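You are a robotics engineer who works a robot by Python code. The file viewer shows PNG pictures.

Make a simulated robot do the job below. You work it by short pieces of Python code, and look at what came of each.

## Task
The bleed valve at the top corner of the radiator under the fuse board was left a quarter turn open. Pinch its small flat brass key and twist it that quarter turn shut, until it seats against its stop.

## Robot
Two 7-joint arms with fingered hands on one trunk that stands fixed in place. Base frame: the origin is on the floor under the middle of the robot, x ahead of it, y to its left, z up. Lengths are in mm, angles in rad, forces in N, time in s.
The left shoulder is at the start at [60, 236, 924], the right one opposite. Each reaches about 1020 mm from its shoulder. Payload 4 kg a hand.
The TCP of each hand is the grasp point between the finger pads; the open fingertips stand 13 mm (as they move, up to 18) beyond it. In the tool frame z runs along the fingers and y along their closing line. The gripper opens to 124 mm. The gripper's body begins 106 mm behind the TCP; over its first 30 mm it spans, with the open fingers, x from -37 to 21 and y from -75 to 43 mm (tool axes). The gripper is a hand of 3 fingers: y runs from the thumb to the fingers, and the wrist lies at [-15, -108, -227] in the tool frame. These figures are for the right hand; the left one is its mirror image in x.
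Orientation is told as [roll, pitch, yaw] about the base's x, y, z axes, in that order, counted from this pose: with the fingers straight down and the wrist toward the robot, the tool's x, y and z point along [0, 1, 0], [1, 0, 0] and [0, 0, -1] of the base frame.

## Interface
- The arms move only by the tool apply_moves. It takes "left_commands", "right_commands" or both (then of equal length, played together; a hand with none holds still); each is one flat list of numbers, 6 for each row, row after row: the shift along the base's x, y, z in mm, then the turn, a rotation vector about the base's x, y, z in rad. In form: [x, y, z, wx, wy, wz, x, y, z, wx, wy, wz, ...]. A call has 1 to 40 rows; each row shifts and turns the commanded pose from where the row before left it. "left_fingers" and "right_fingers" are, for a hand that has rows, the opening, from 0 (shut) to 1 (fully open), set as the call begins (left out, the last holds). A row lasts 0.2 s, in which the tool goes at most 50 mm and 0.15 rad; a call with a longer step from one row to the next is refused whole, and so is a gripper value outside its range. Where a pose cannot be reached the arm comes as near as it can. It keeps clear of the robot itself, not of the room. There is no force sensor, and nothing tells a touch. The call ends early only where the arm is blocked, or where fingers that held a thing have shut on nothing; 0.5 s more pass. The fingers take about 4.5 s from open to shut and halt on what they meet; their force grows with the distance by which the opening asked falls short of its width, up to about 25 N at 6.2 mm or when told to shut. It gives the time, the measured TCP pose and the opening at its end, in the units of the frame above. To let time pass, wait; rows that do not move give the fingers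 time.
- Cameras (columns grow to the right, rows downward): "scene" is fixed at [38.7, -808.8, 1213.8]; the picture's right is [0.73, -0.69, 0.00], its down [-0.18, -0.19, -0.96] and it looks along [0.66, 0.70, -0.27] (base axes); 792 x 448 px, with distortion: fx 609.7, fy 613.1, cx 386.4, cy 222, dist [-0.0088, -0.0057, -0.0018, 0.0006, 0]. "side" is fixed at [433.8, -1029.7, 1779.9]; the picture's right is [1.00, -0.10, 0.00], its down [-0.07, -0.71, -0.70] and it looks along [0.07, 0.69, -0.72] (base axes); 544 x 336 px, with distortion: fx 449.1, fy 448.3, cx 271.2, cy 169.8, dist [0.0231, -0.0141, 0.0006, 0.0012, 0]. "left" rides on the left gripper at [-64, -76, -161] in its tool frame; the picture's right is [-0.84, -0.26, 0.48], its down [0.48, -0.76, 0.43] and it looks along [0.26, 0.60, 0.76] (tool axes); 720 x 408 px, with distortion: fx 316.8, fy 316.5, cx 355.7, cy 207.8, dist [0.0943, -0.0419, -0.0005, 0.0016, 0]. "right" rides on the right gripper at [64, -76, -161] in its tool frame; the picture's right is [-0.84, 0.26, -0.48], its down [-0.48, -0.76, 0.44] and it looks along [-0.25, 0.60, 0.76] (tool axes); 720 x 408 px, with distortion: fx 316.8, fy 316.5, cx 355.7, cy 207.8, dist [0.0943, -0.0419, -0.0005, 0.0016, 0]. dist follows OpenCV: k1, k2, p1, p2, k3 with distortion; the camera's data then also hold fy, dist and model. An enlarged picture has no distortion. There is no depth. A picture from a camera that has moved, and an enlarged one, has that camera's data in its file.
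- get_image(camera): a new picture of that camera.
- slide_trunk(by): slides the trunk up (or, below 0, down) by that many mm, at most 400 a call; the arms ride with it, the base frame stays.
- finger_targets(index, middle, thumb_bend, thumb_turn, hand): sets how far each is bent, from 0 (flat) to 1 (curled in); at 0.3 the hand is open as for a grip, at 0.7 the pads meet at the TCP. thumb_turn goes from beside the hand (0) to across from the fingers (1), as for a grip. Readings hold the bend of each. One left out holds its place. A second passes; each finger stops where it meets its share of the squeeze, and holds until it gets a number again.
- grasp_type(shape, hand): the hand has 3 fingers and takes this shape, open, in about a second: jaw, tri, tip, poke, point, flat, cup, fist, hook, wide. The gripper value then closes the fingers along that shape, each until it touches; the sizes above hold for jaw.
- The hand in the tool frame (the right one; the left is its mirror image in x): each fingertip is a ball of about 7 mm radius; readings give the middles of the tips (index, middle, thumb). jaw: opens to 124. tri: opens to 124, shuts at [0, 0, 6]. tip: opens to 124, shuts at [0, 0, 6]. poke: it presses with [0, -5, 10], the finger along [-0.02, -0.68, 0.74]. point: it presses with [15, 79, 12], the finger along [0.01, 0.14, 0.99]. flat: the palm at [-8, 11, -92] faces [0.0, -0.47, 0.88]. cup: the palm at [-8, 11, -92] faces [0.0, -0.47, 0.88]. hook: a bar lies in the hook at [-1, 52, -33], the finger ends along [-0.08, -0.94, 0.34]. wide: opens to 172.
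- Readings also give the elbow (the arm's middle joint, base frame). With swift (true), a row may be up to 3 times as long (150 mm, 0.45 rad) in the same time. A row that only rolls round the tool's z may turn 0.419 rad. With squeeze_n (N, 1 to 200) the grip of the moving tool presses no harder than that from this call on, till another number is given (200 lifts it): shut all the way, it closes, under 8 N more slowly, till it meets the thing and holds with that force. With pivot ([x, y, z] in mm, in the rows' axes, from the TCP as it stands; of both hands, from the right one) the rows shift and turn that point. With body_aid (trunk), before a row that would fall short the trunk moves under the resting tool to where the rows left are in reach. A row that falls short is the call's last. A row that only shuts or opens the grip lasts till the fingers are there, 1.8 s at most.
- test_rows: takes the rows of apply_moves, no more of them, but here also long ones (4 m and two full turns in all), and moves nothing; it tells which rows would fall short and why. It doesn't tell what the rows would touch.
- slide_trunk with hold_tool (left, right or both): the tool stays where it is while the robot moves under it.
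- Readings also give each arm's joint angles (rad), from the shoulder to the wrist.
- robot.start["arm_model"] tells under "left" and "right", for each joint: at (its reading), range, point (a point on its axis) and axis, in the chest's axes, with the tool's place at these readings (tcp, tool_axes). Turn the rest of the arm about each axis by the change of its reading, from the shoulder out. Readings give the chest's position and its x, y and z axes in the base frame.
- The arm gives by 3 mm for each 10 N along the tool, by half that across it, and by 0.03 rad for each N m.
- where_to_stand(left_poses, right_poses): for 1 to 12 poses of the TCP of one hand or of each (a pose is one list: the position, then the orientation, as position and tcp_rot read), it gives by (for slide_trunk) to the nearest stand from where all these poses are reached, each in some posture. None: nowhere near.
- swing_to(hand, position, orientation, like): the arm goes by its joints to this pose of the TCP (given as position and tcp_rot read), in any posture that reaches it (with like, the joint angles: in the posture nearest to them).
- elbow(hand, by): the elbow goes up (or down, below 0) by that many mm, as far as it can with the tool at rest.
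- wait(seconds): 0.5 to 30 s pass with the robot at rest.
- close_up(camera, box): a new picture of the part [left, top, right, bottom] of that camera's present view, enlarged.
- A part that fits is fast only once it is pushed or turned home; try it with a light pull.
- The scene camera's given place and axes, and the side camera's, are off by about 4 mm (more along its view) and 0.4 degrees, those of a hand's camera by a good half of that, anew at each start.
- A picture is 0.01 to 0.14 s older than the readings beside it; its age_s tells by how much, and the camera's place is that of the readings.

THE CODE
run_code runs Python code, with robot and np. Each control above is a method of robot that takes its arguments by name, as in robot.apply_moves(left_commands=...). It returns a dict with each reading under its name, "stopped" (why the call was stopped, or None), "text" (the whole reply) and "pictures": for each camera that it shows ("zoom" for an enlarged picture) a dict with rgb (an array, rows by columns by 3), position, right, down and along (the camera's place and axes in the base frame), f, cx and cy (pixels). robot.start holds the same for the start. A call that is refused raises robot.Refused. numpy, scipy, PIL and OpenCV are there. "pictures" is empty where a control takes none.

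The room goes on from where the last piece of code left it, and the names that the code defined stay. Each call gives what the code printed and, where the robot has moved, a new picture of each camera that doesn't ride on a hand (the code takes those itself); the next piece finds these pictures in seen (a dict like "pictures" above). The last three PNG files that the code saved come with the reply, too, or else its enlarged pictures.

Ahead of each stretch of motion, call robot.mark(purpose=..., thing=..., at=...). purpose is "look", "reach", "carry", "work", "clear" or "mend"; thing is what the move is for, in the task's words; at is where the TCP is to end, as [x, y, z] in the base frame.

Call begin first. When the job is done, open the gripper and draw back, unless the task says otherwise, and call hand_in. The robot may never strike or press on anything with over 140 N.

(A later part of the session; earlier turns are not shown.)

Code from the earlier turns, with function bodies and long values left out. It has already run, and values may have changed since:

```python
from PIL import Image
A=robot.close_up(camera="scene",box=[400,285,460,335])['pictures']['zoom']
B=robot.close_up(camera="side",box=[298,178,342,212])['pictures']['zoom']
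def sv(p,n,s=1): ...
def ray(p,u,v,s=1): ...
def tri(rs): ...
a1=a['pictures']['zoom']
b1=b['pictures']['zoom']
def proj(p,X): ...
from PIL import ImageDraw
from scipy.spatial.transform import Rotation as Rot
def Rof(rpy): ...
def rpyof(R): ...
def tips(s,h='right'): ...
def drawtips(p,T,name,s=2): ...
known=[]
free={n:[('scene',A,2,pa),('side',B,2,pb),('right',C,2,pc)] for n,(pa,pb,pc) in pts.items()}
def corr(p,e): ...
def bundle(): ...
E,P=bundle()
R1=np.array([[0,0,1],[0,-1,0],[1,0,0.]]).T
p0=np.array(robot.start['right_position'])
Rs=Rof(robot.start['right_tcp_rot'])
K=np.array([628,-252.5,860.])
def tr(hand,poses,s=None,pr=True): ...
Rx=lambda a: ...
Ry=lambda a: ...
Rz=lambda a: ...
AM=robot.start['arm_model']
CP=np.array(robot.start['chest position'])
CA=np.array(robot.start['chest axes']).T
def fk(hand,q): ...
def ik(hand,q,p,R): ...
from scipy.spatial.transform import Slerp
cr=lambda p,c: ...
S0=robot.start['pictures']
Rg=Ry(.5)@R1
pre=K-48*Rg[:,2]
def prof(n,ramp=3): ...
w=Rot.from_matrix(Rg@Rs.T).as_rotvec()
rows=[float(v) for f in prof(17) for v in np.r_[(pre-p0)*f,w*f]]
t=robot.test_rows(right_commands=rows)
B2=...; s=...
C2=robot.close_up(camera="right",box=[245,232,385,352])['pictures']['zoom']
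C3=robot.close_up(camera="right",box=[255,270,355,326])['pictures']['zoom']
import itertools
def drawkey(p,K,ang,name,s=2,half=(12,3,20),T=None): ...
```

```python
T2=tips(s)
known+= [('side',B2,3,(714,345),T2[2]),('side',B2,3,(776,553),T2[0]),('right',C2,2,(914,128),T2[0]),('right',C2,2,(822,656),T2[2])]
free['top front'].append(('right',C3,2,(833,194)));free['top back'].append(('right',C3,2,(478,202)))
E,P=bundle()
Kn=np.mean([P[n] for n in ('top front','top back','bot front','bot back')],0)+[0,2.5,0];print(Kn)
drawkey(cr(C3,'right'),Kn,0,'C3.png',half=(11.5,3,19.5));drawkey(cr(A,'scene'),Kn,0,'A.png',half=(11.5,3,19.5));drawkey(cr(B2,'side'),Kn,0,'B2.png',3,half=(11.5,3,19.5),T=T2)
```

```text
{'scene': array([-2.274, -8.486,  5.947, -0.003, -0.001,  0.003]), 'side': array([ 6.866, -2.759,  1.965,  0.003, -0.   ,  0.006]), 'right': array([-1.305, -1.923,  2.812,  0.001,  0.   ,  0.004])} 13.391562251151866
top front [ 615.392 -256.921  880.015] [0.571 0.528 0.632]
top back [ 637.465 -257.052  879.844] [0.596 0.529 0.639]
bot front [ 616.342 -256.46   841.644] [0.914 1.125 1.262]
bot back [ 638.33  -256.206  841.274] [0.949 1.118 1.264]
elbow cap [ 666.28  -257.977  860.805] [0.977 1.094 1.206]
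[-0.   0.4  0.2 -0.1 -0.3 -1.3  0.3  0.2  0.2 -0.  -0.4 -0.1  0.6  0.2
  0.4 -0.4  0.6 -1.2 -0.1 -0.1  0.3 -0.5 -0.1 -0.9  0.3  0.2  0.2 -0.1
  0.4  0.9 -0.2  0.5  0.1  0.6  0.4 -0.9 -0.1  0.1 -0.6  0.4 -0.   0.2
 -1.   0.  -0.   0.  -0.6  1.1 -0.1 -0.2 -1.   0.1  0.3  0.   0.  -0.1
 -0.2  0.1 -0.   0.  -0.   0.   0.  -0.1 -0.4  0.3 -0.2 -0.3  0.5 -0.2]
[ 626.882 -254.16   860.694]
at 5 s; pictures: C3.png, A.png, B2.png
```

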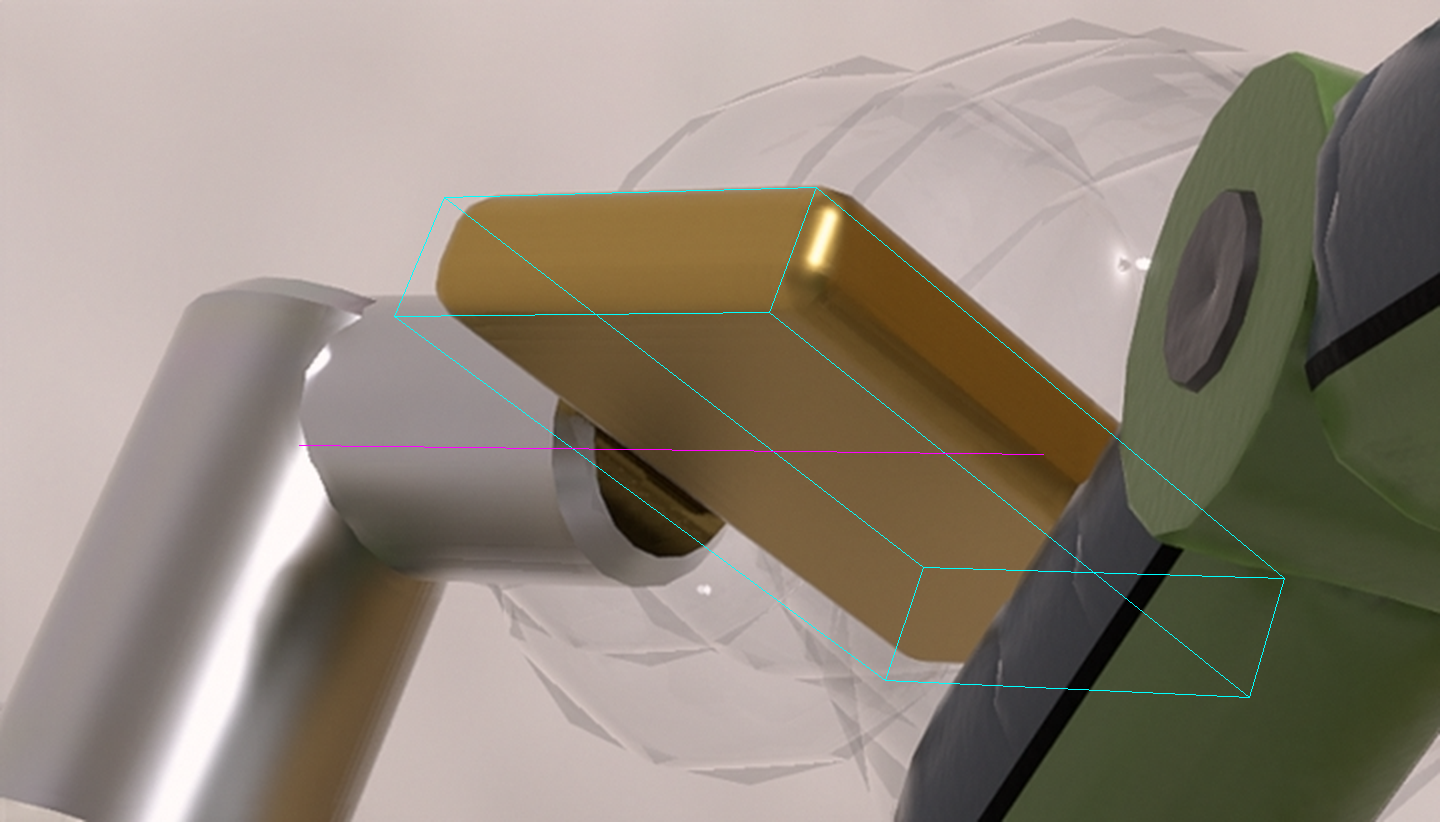

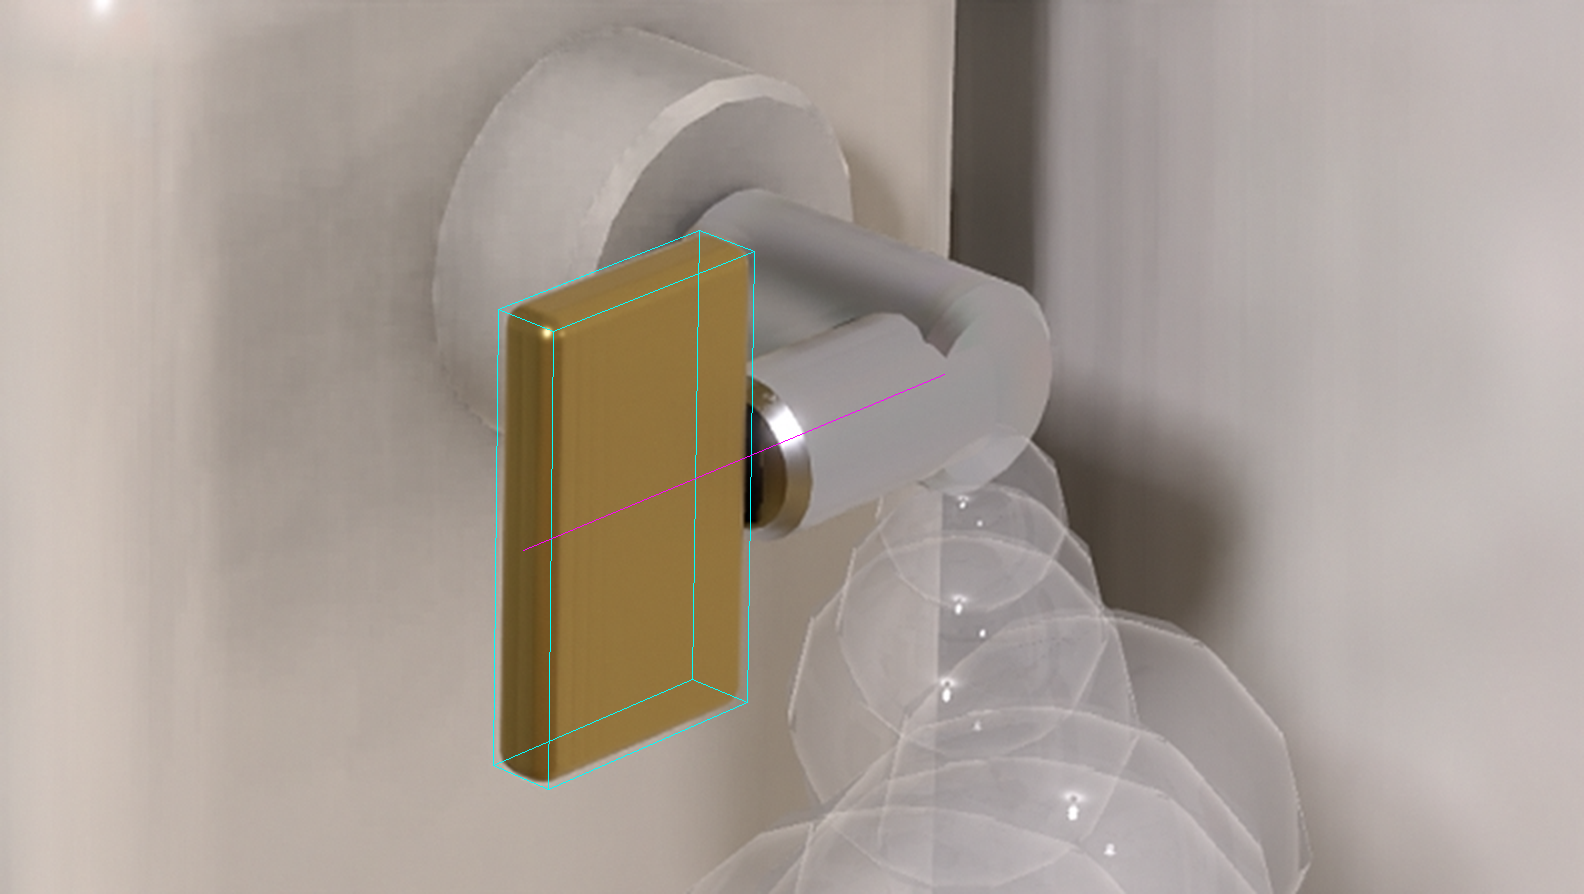

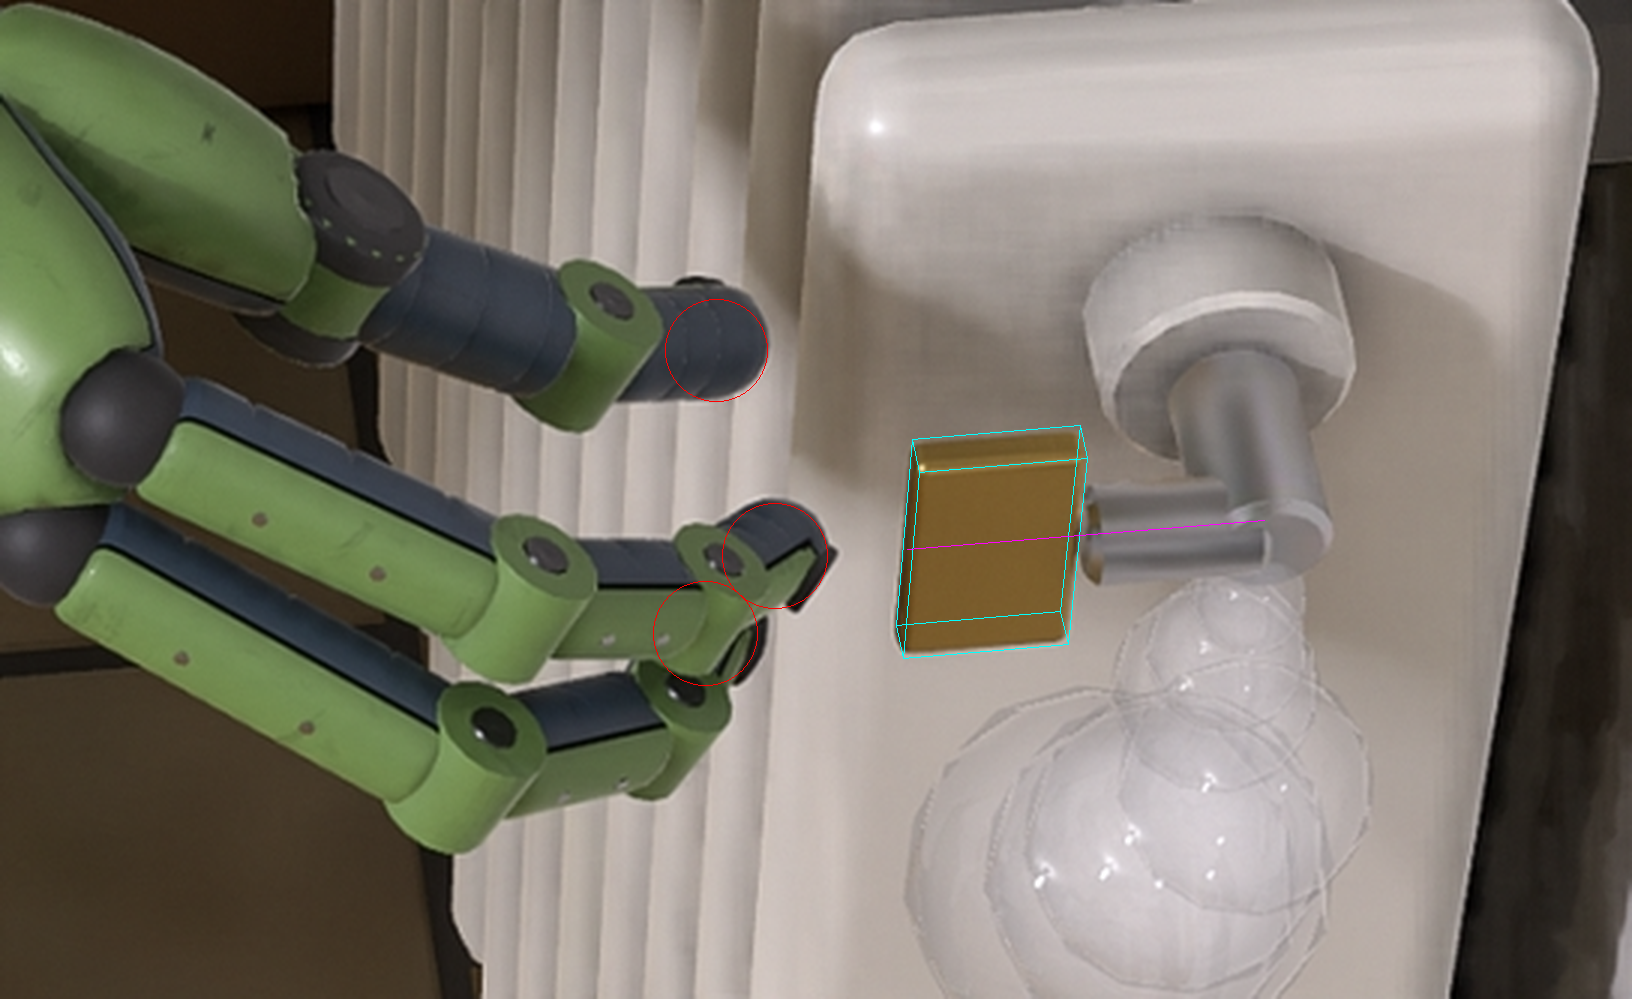

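```python
K=np.array([626.8,-254.2,860.4])
G=K+[1,0,0]-Rg@[-.3,0,6]
d=G-np.array(s['right_position'])
robot.mark(purpose="reach",thing="bleed valve's brass key",at=[float(v) for v in G])
s=robot.apply_moves(right_commands=[float(v) for f in prof(6,2) for v in np.r_[d*f,0,0,0]])
print(G,s['right_position'],s['right_tcp_rot'],s['right_fingertips'],s['stopped'])
if s['stopped'] is None and np.linalg.norm(G-s['right_position'])<2.5:
    s=robot.apply_moves(right_commands=[0]*6,right_fingers=0)
def show(s,ang=0):
    for k in s:
        if k.startswith('right') or k in('stopped','clock','chest position'):print(k,s[k])
    global Az,Bz,Cz
    Az=robot.close_up(camera="scene",box=[375,275,480,350])['pictures']['zoom']
    Bz=robot.close_up(camera="side",box=[275,175,345,222])['pictures']['zoom']
    Cz=robot.close_up(camera="right",box=[275,245,415,335])['pictures']['zoom']
    drawkey(cr(Az,'scene'),K,ang,'Az.png',half=(11.5,3,19.5));drawkey(cr(Bz,'side'),K,ang,'Bz.png',2,half=(11.5,3,19.5));drawkey(cr(Cz,'right'),K,ang,'Cz.png',half=(11.5,3,19.5))
    print('tips rel key',tips(s)-K)
show(s)
```

```text
[ 622.678 -254.2    863.54 ] [623.3, -253.1, 865.3] [1.068, 0.002, -1.57] [[7.7, 21.5, 5.5], [-9.3, 21.8, 4.8], [0.4, -22.3, 8.2]] None
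stopped None
clock 8.1
right_position [623.1, -252.8, 864.1]
right_tcp_rot [1.063, 0.003, -1.58]
right_finger_gap 8.6
right_shape jaw
right_bend [0.67, 0.7, 0.74, 1.0]
right_fingertips [[11.5, 10.4, 5.5], [-10.4, 8.1, 4.0], [2.4, -8.3, 9.5]]
right_joint angles [0.045, 0.475, 0.354, 2.351, 1.101, -1.393, 0.607]
right_elbow [274.1, -347.4, 1241.9]
right joints allow a turn about the tool's z of [5.934, -6.283]
chest position [1.7, -0.8, 923.2]
tips rel key [[ 6.602 -9.117 11.043]
 [-5.336 -6.652 -7.357]
 [ 5.844  9.62   1.203]]
at 8 s; pictures: scene, side, Az.png, Bz.png, Cz.png
```

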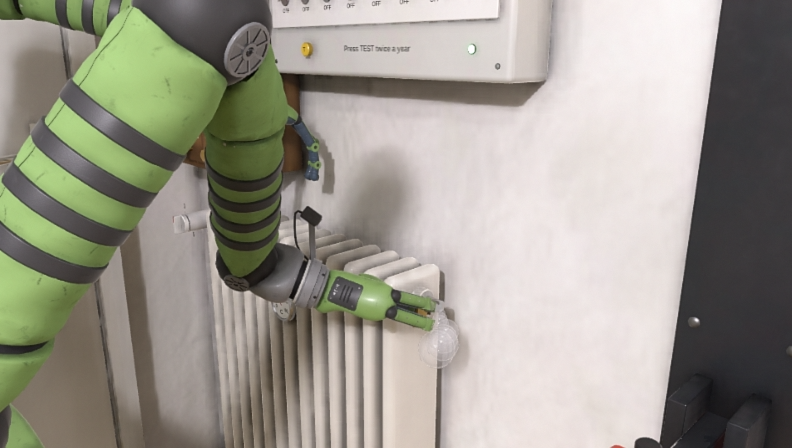

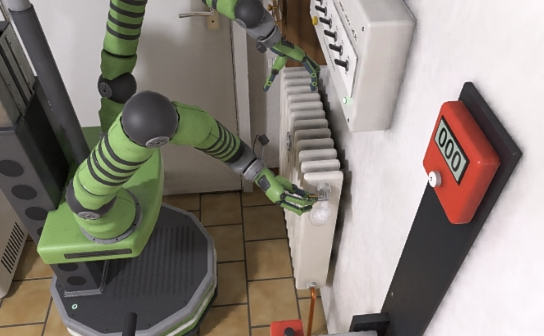

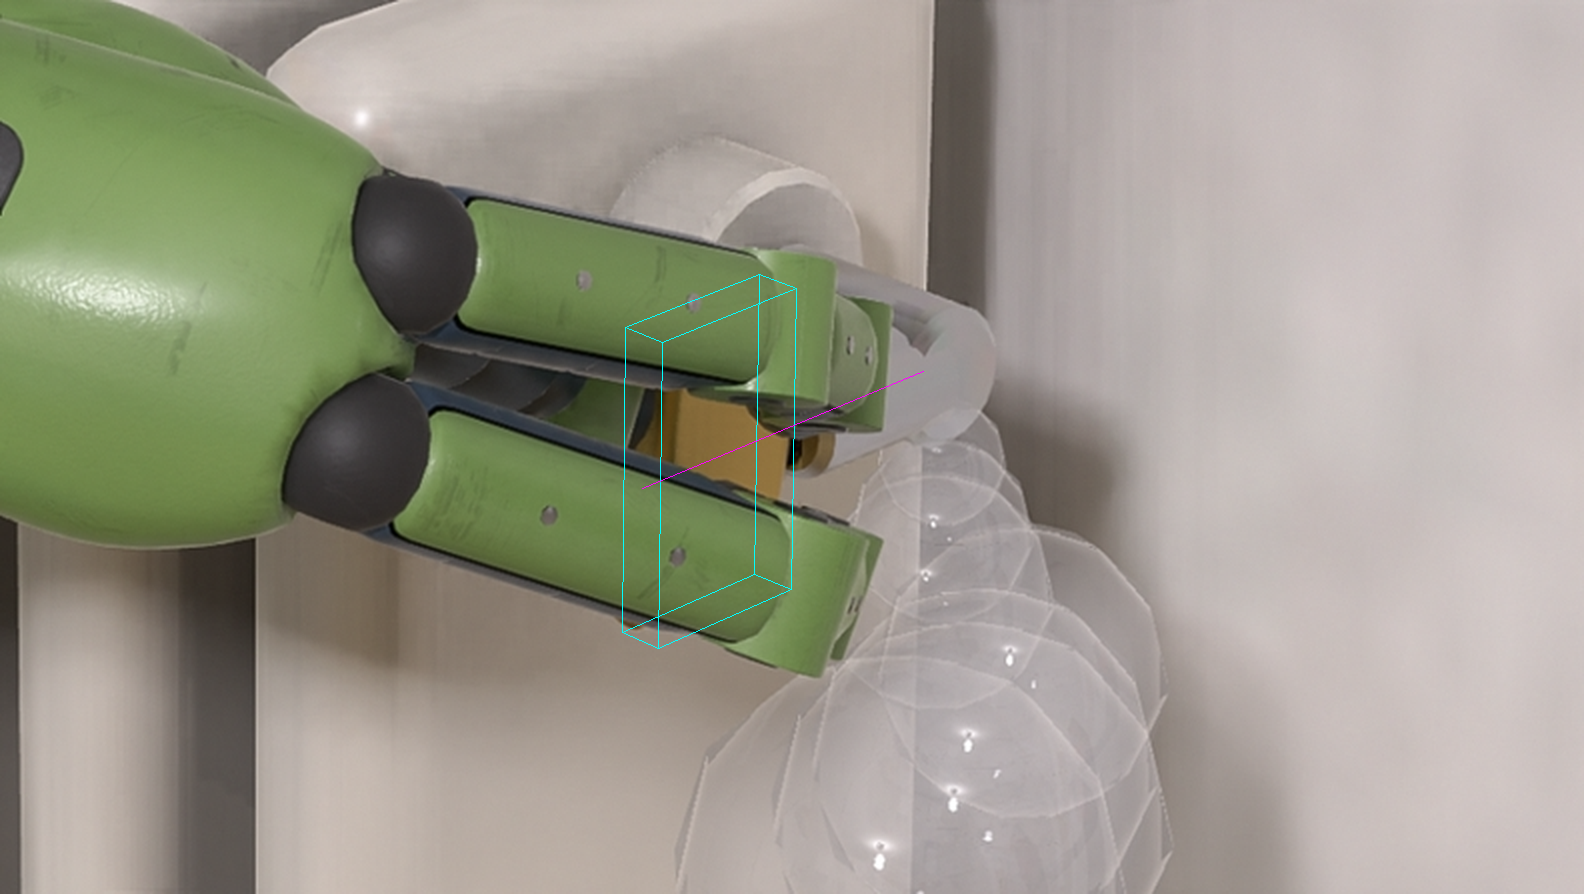

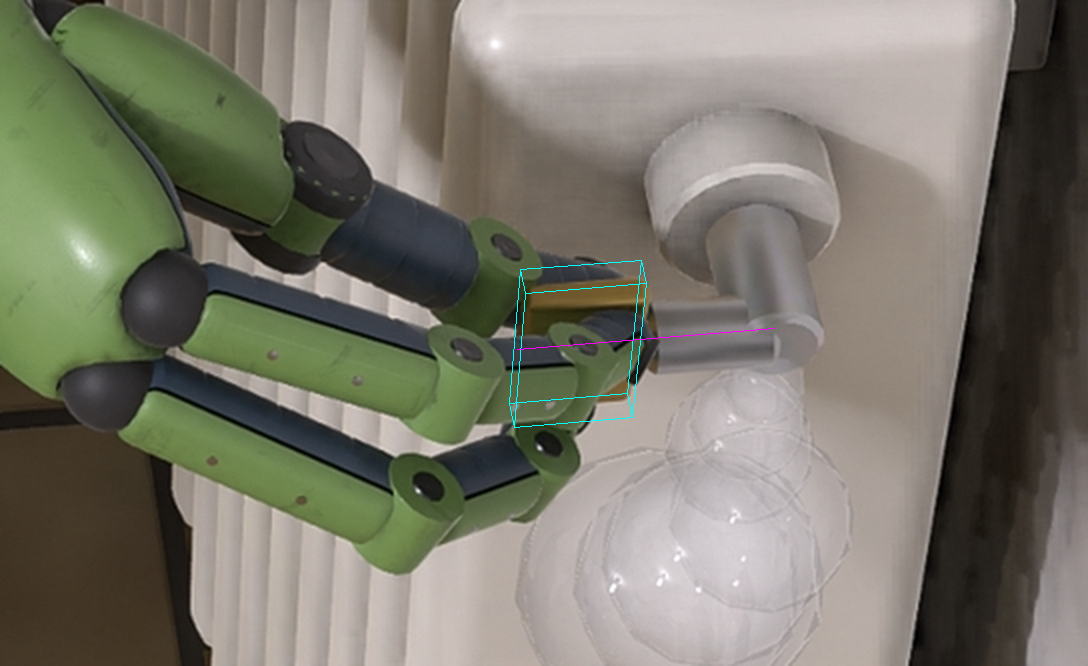

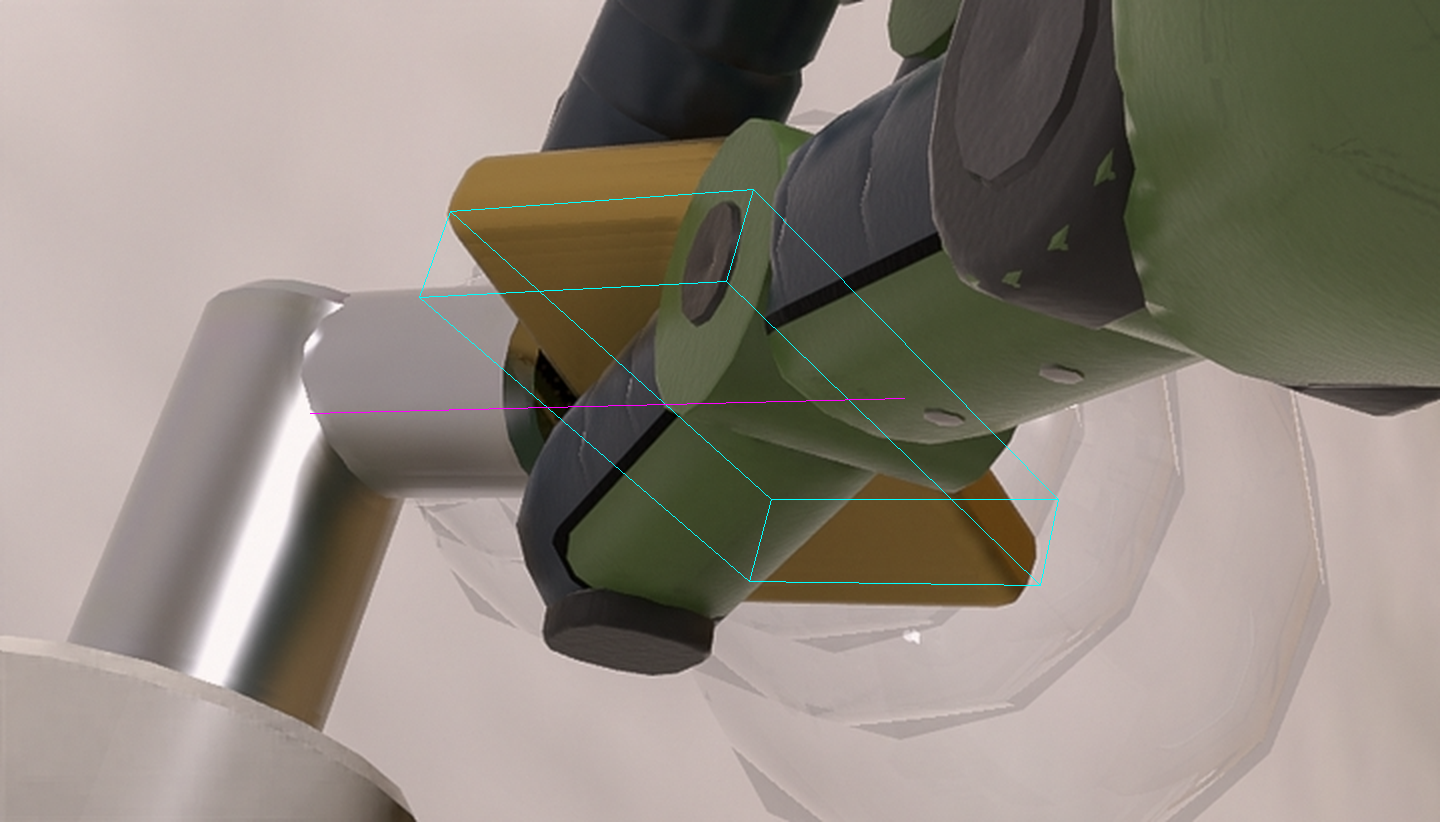

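```python
pv=K-np.array(s['right_position'])
rows=[float(v) for f in prof(17,2) for v in (0,0,0,np.pi/2*f,0,0)]
t=robot.test_rows(right_commands=rows);print(t['text'])
if 'every row' in t['text']:
    robot.mark(purpose="work",thing="bleed valve's brass key",at=[float(v) for v in K-Rx(np.pi/2)@pv])
    s=robot.apply_moves(right_commands=rows,pivot=[float(v) for v in pv])
    show(s,np.pi/2)
```

```text
every row is in reach
right fingertips at the last pose, as now bent (base frame): [[632.0, -259.0, 854.0], [622.0, -242.0, 856.0], [632.0, -250.0, 872.0]]
stopped None
clock 12.1
right_position [623.0, -259.7, 861.5]
right_tcp_rot [-0.219, 1.554, -2.862]
right_finger_gap 7.2
right_shape jaw
right_bend [0.69, 0.68, 0.66, 1.0]
right_fingertips [[7.9, 8.5, 4.9], [-8.0, 9.9, 5.2], [-2.2, -9.8, 8.1]]
right_joint angles [1.201, 0.449, 1.087, 2.321, 0.298, -0.129, 1.88]
right_elbow [161.6, -511.0, 1197.0]
right joints allow a turn about the tool's z of [4.538, -6.283]
chest position [1.1, -1.5, 923.4]
tips rel key [[  4.143 -10.135  -7.508]
 [ -3.219   3.967  -8.855]
 [  2.419   0.351  10.774]]
at 12 s; pictures: scene, side, Az.png, Bz.png, Cz.png
```

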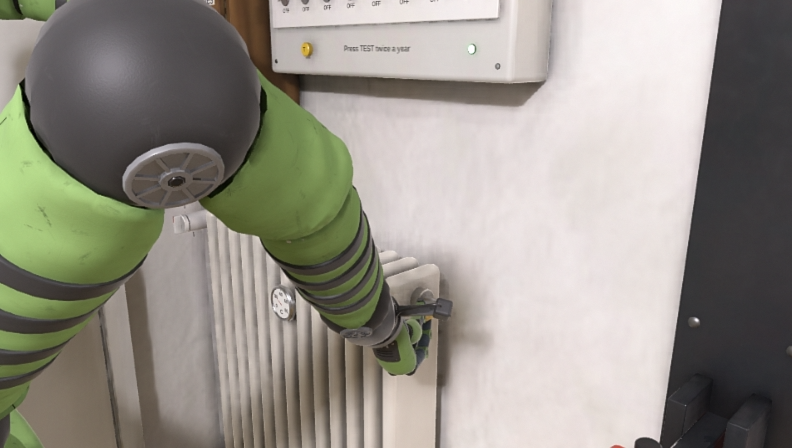

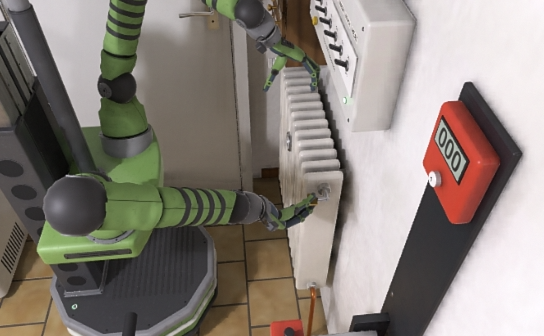

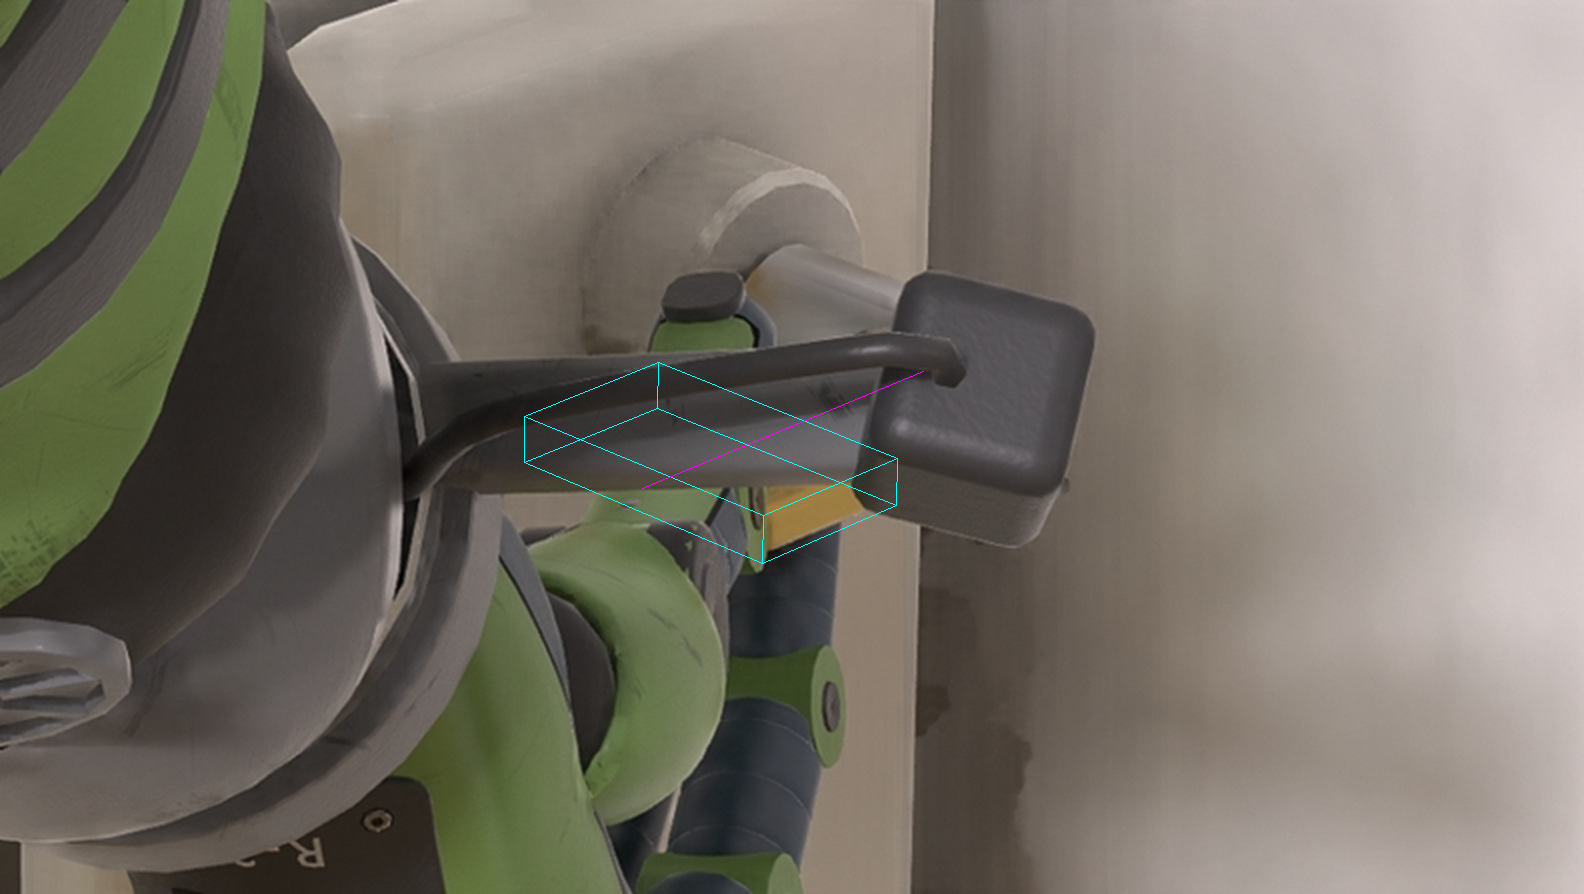

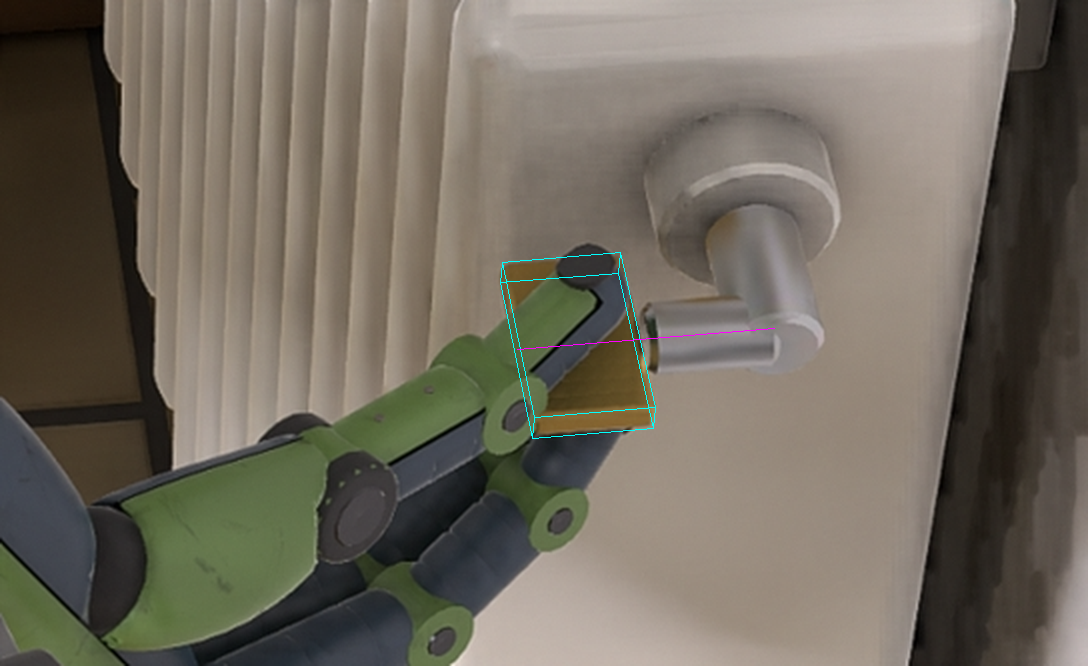

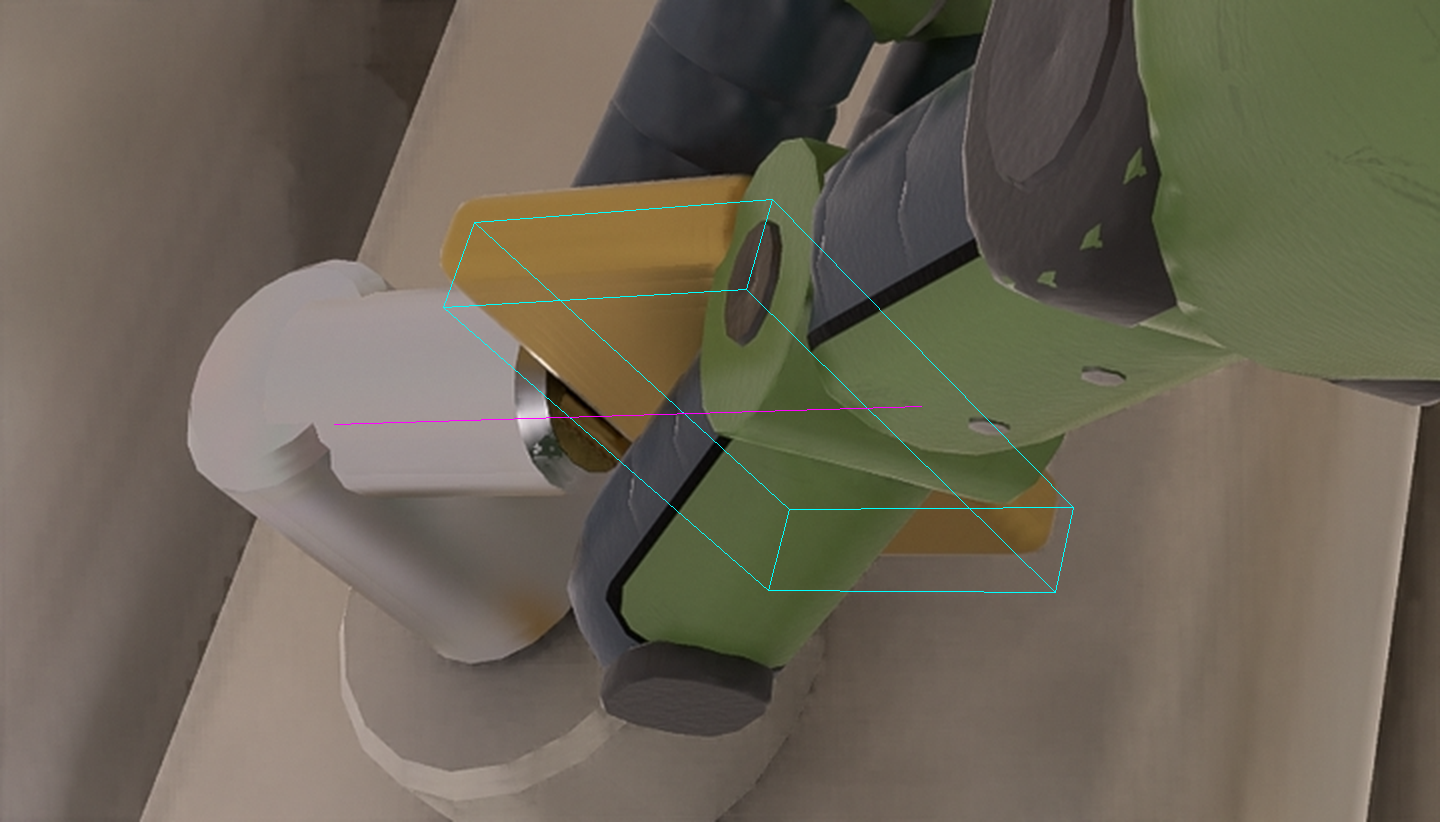

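```python
bx=[298,186,332,212]
Bb=robot.close_up(camera="side",box=bx)['pictures']['zoom'];Cb=Cz;Ab=Az
pv=K-np.array(s['right_position'])
robot.mark(purpose="work",thing="bleed valve's brass key",at=[float(v) for v in K-Rx(.12)@pv])
s=robot.apply_moves(right_commands=[0,0,0,.04,0,0]*3,pivot=[float(v) for v in pv])
show(s,np.pi/2)
Ba=robot.close_up(camera="side",box=bx)['pictures']['zoom']
Image.fromarray(np.hstack([Bb['rgb'],Ba['rgb']])).resize((1632,500),Image.LANCZOS).save('cmp.png')
drawkey(cr(Az,'scene'),K,np.pi/2,'Az2.png',half=(11.5,3,19.5))
```

```text
stopped None
clock 13.1
right_position [622.8, -260.2, 861.5]
right_tcp_rot [-1.974, 1.459, 1.669]
right_finger_gap 7.6
right_shape jaw
right_bend [0.69, 0.67, 0.66, 1.0]
right_fingertips [[7.9, 8.5, 4.9], [-9.1, 11.1, 4.9], [-3.9, -10.9, 7.9]]
right_joint angles [1.299, 0.557, 1.18, 2.314, 0.272, -0.108, 1.892]
right_elbow [154.1, -541.9, 1164.3]
right joints allow a turn about the tool's z of [4.538, -6.283]
chest position [1.2, -1.4, 923.3]
tips rel key [[ 3.998 -9.595 -7.943]
 [-4.192  5.504 -8.782]
 [ 1.176 -0.035 12.678]]
at 13 s; pictures: scene, side, Cz.png, cmp.png, Az2.png
```

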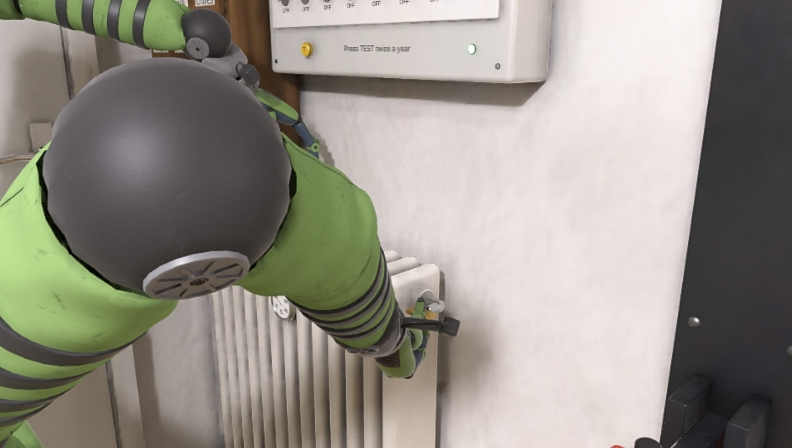

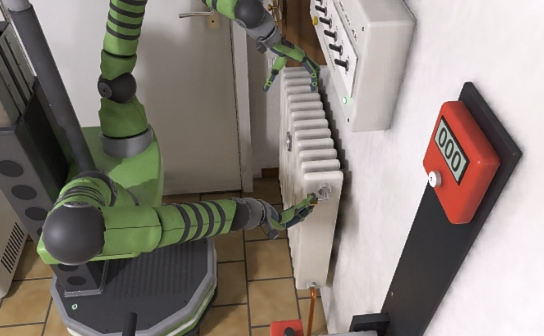

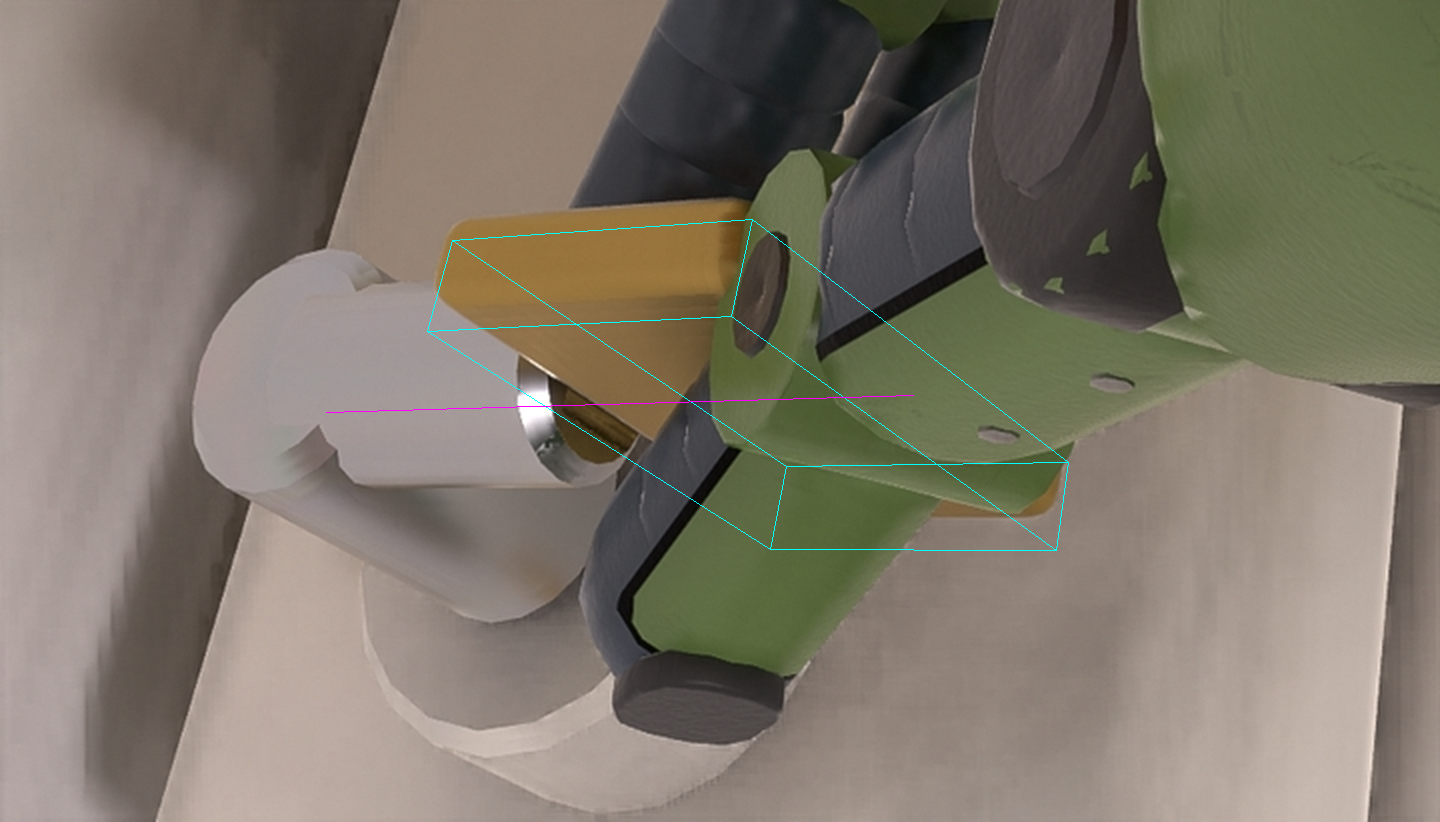

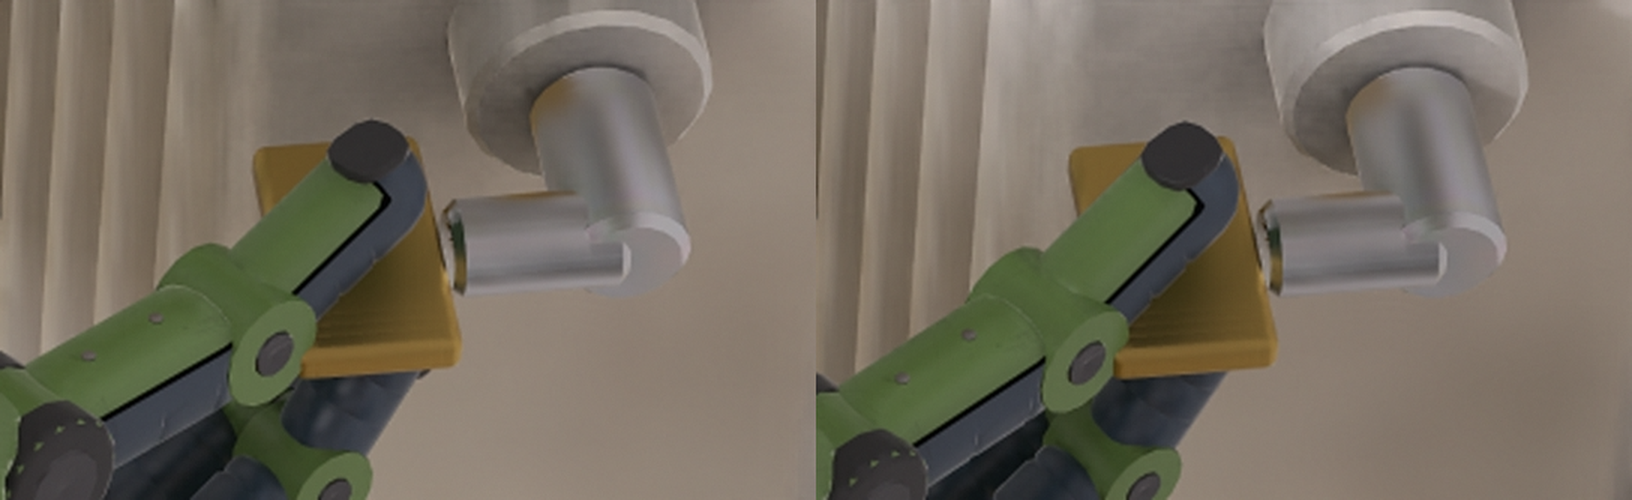

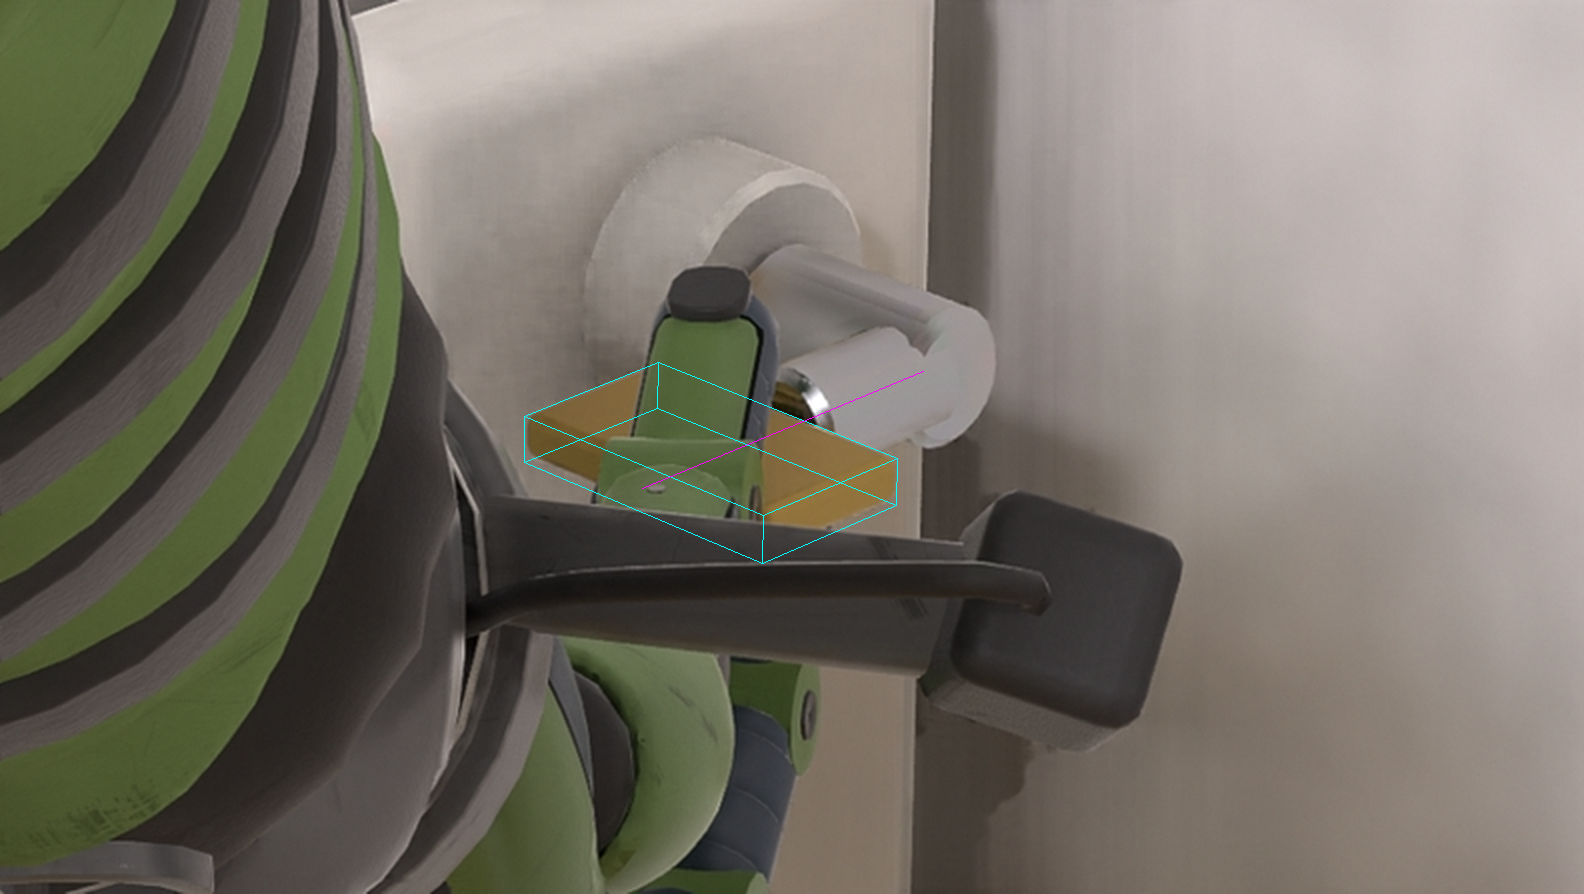

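```python
d=-120*Rof(s['right_tcp_rot'])[:,2]
rows=[float(v) for f in prof(8,2) for v in np.r_[d*f,0,0,0]]
t=robot.test_rows(right_commands=rows);print(d,t['text'])
if 'every row' in t['text']:
    robot.mark(purpose="clear",thing="bleed valve's brass key",at=[float(v) for v in s['right_position']+d])
    s=robot.apply_moves(right_commands=[0]*6,right_fingers=.3)
    print(s['right_finger_gap'],tips(s)-K)
    if s['right_finger_gap']>25:
        s=robot.apply_moves(right_commands=rows,right_fingers=.75)
    show(s,np.pi/2)
    Bf=robot.close_up(camera="side",box=bx)['pictures']['zoom']
    Image.fromarray(np.hstack([Ba['rgb'],Bf['rgb']])).resize((1632,500),Image.LANCZOS).save('cmp.png')
    drawkey(cr(Az,'scene'),K,np.pi/2,'Az2.png',half=(11.5,3,19.5))
    sv(robot.get_image(camera="right")['pictures']['right'],'Rf.png',2)
```

```text
[-105.258  -57.387   -5.253] every row is in reach
right fingertips at the last pose, as now bent (base frame): [[526.0, -319.0, 847.0], [518.0, -304.0, 846.0], [523.0, -310.0, 867.0]]
37.4 [[  5.564  -4.977 -24.921]
 [ -3.64    9.092 -22.766]
 [  2.94   -1.442  28.555]]
stopped None
clock 17.4
right_position [516.6, -316.5, 853.6]
right_tcp_rot [-2.074, 1.454, 1.571]
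right_finger_gap 93.0
right_shape jaw
right_bend [0.4, 0.4, 0.4, 0.99]
right_fingertips [[8.2, 53.4, 5.8], [-8.7, 54.9, 5.6], [-0.1, -54.4, 6.5]]
right_joint angles [1.883, 0.618, 1.518, 2.512, 0.173, -0.009, 1.792]
right_elbow [26.8, -563.2, 1145.9]
right joints allow a turn about the tool's z of [3.84, -0.175]
chest position [1.0, -1.3, 923.3]
tips rel key [[-101.165  -60.432  -60.347]
 [-109.493  -45.651  -60.123]
 [-104.553  -65.438   47.605]]
at 17 s; pictures: scene, side, cmp.png, Az2.png, Rf.png
```

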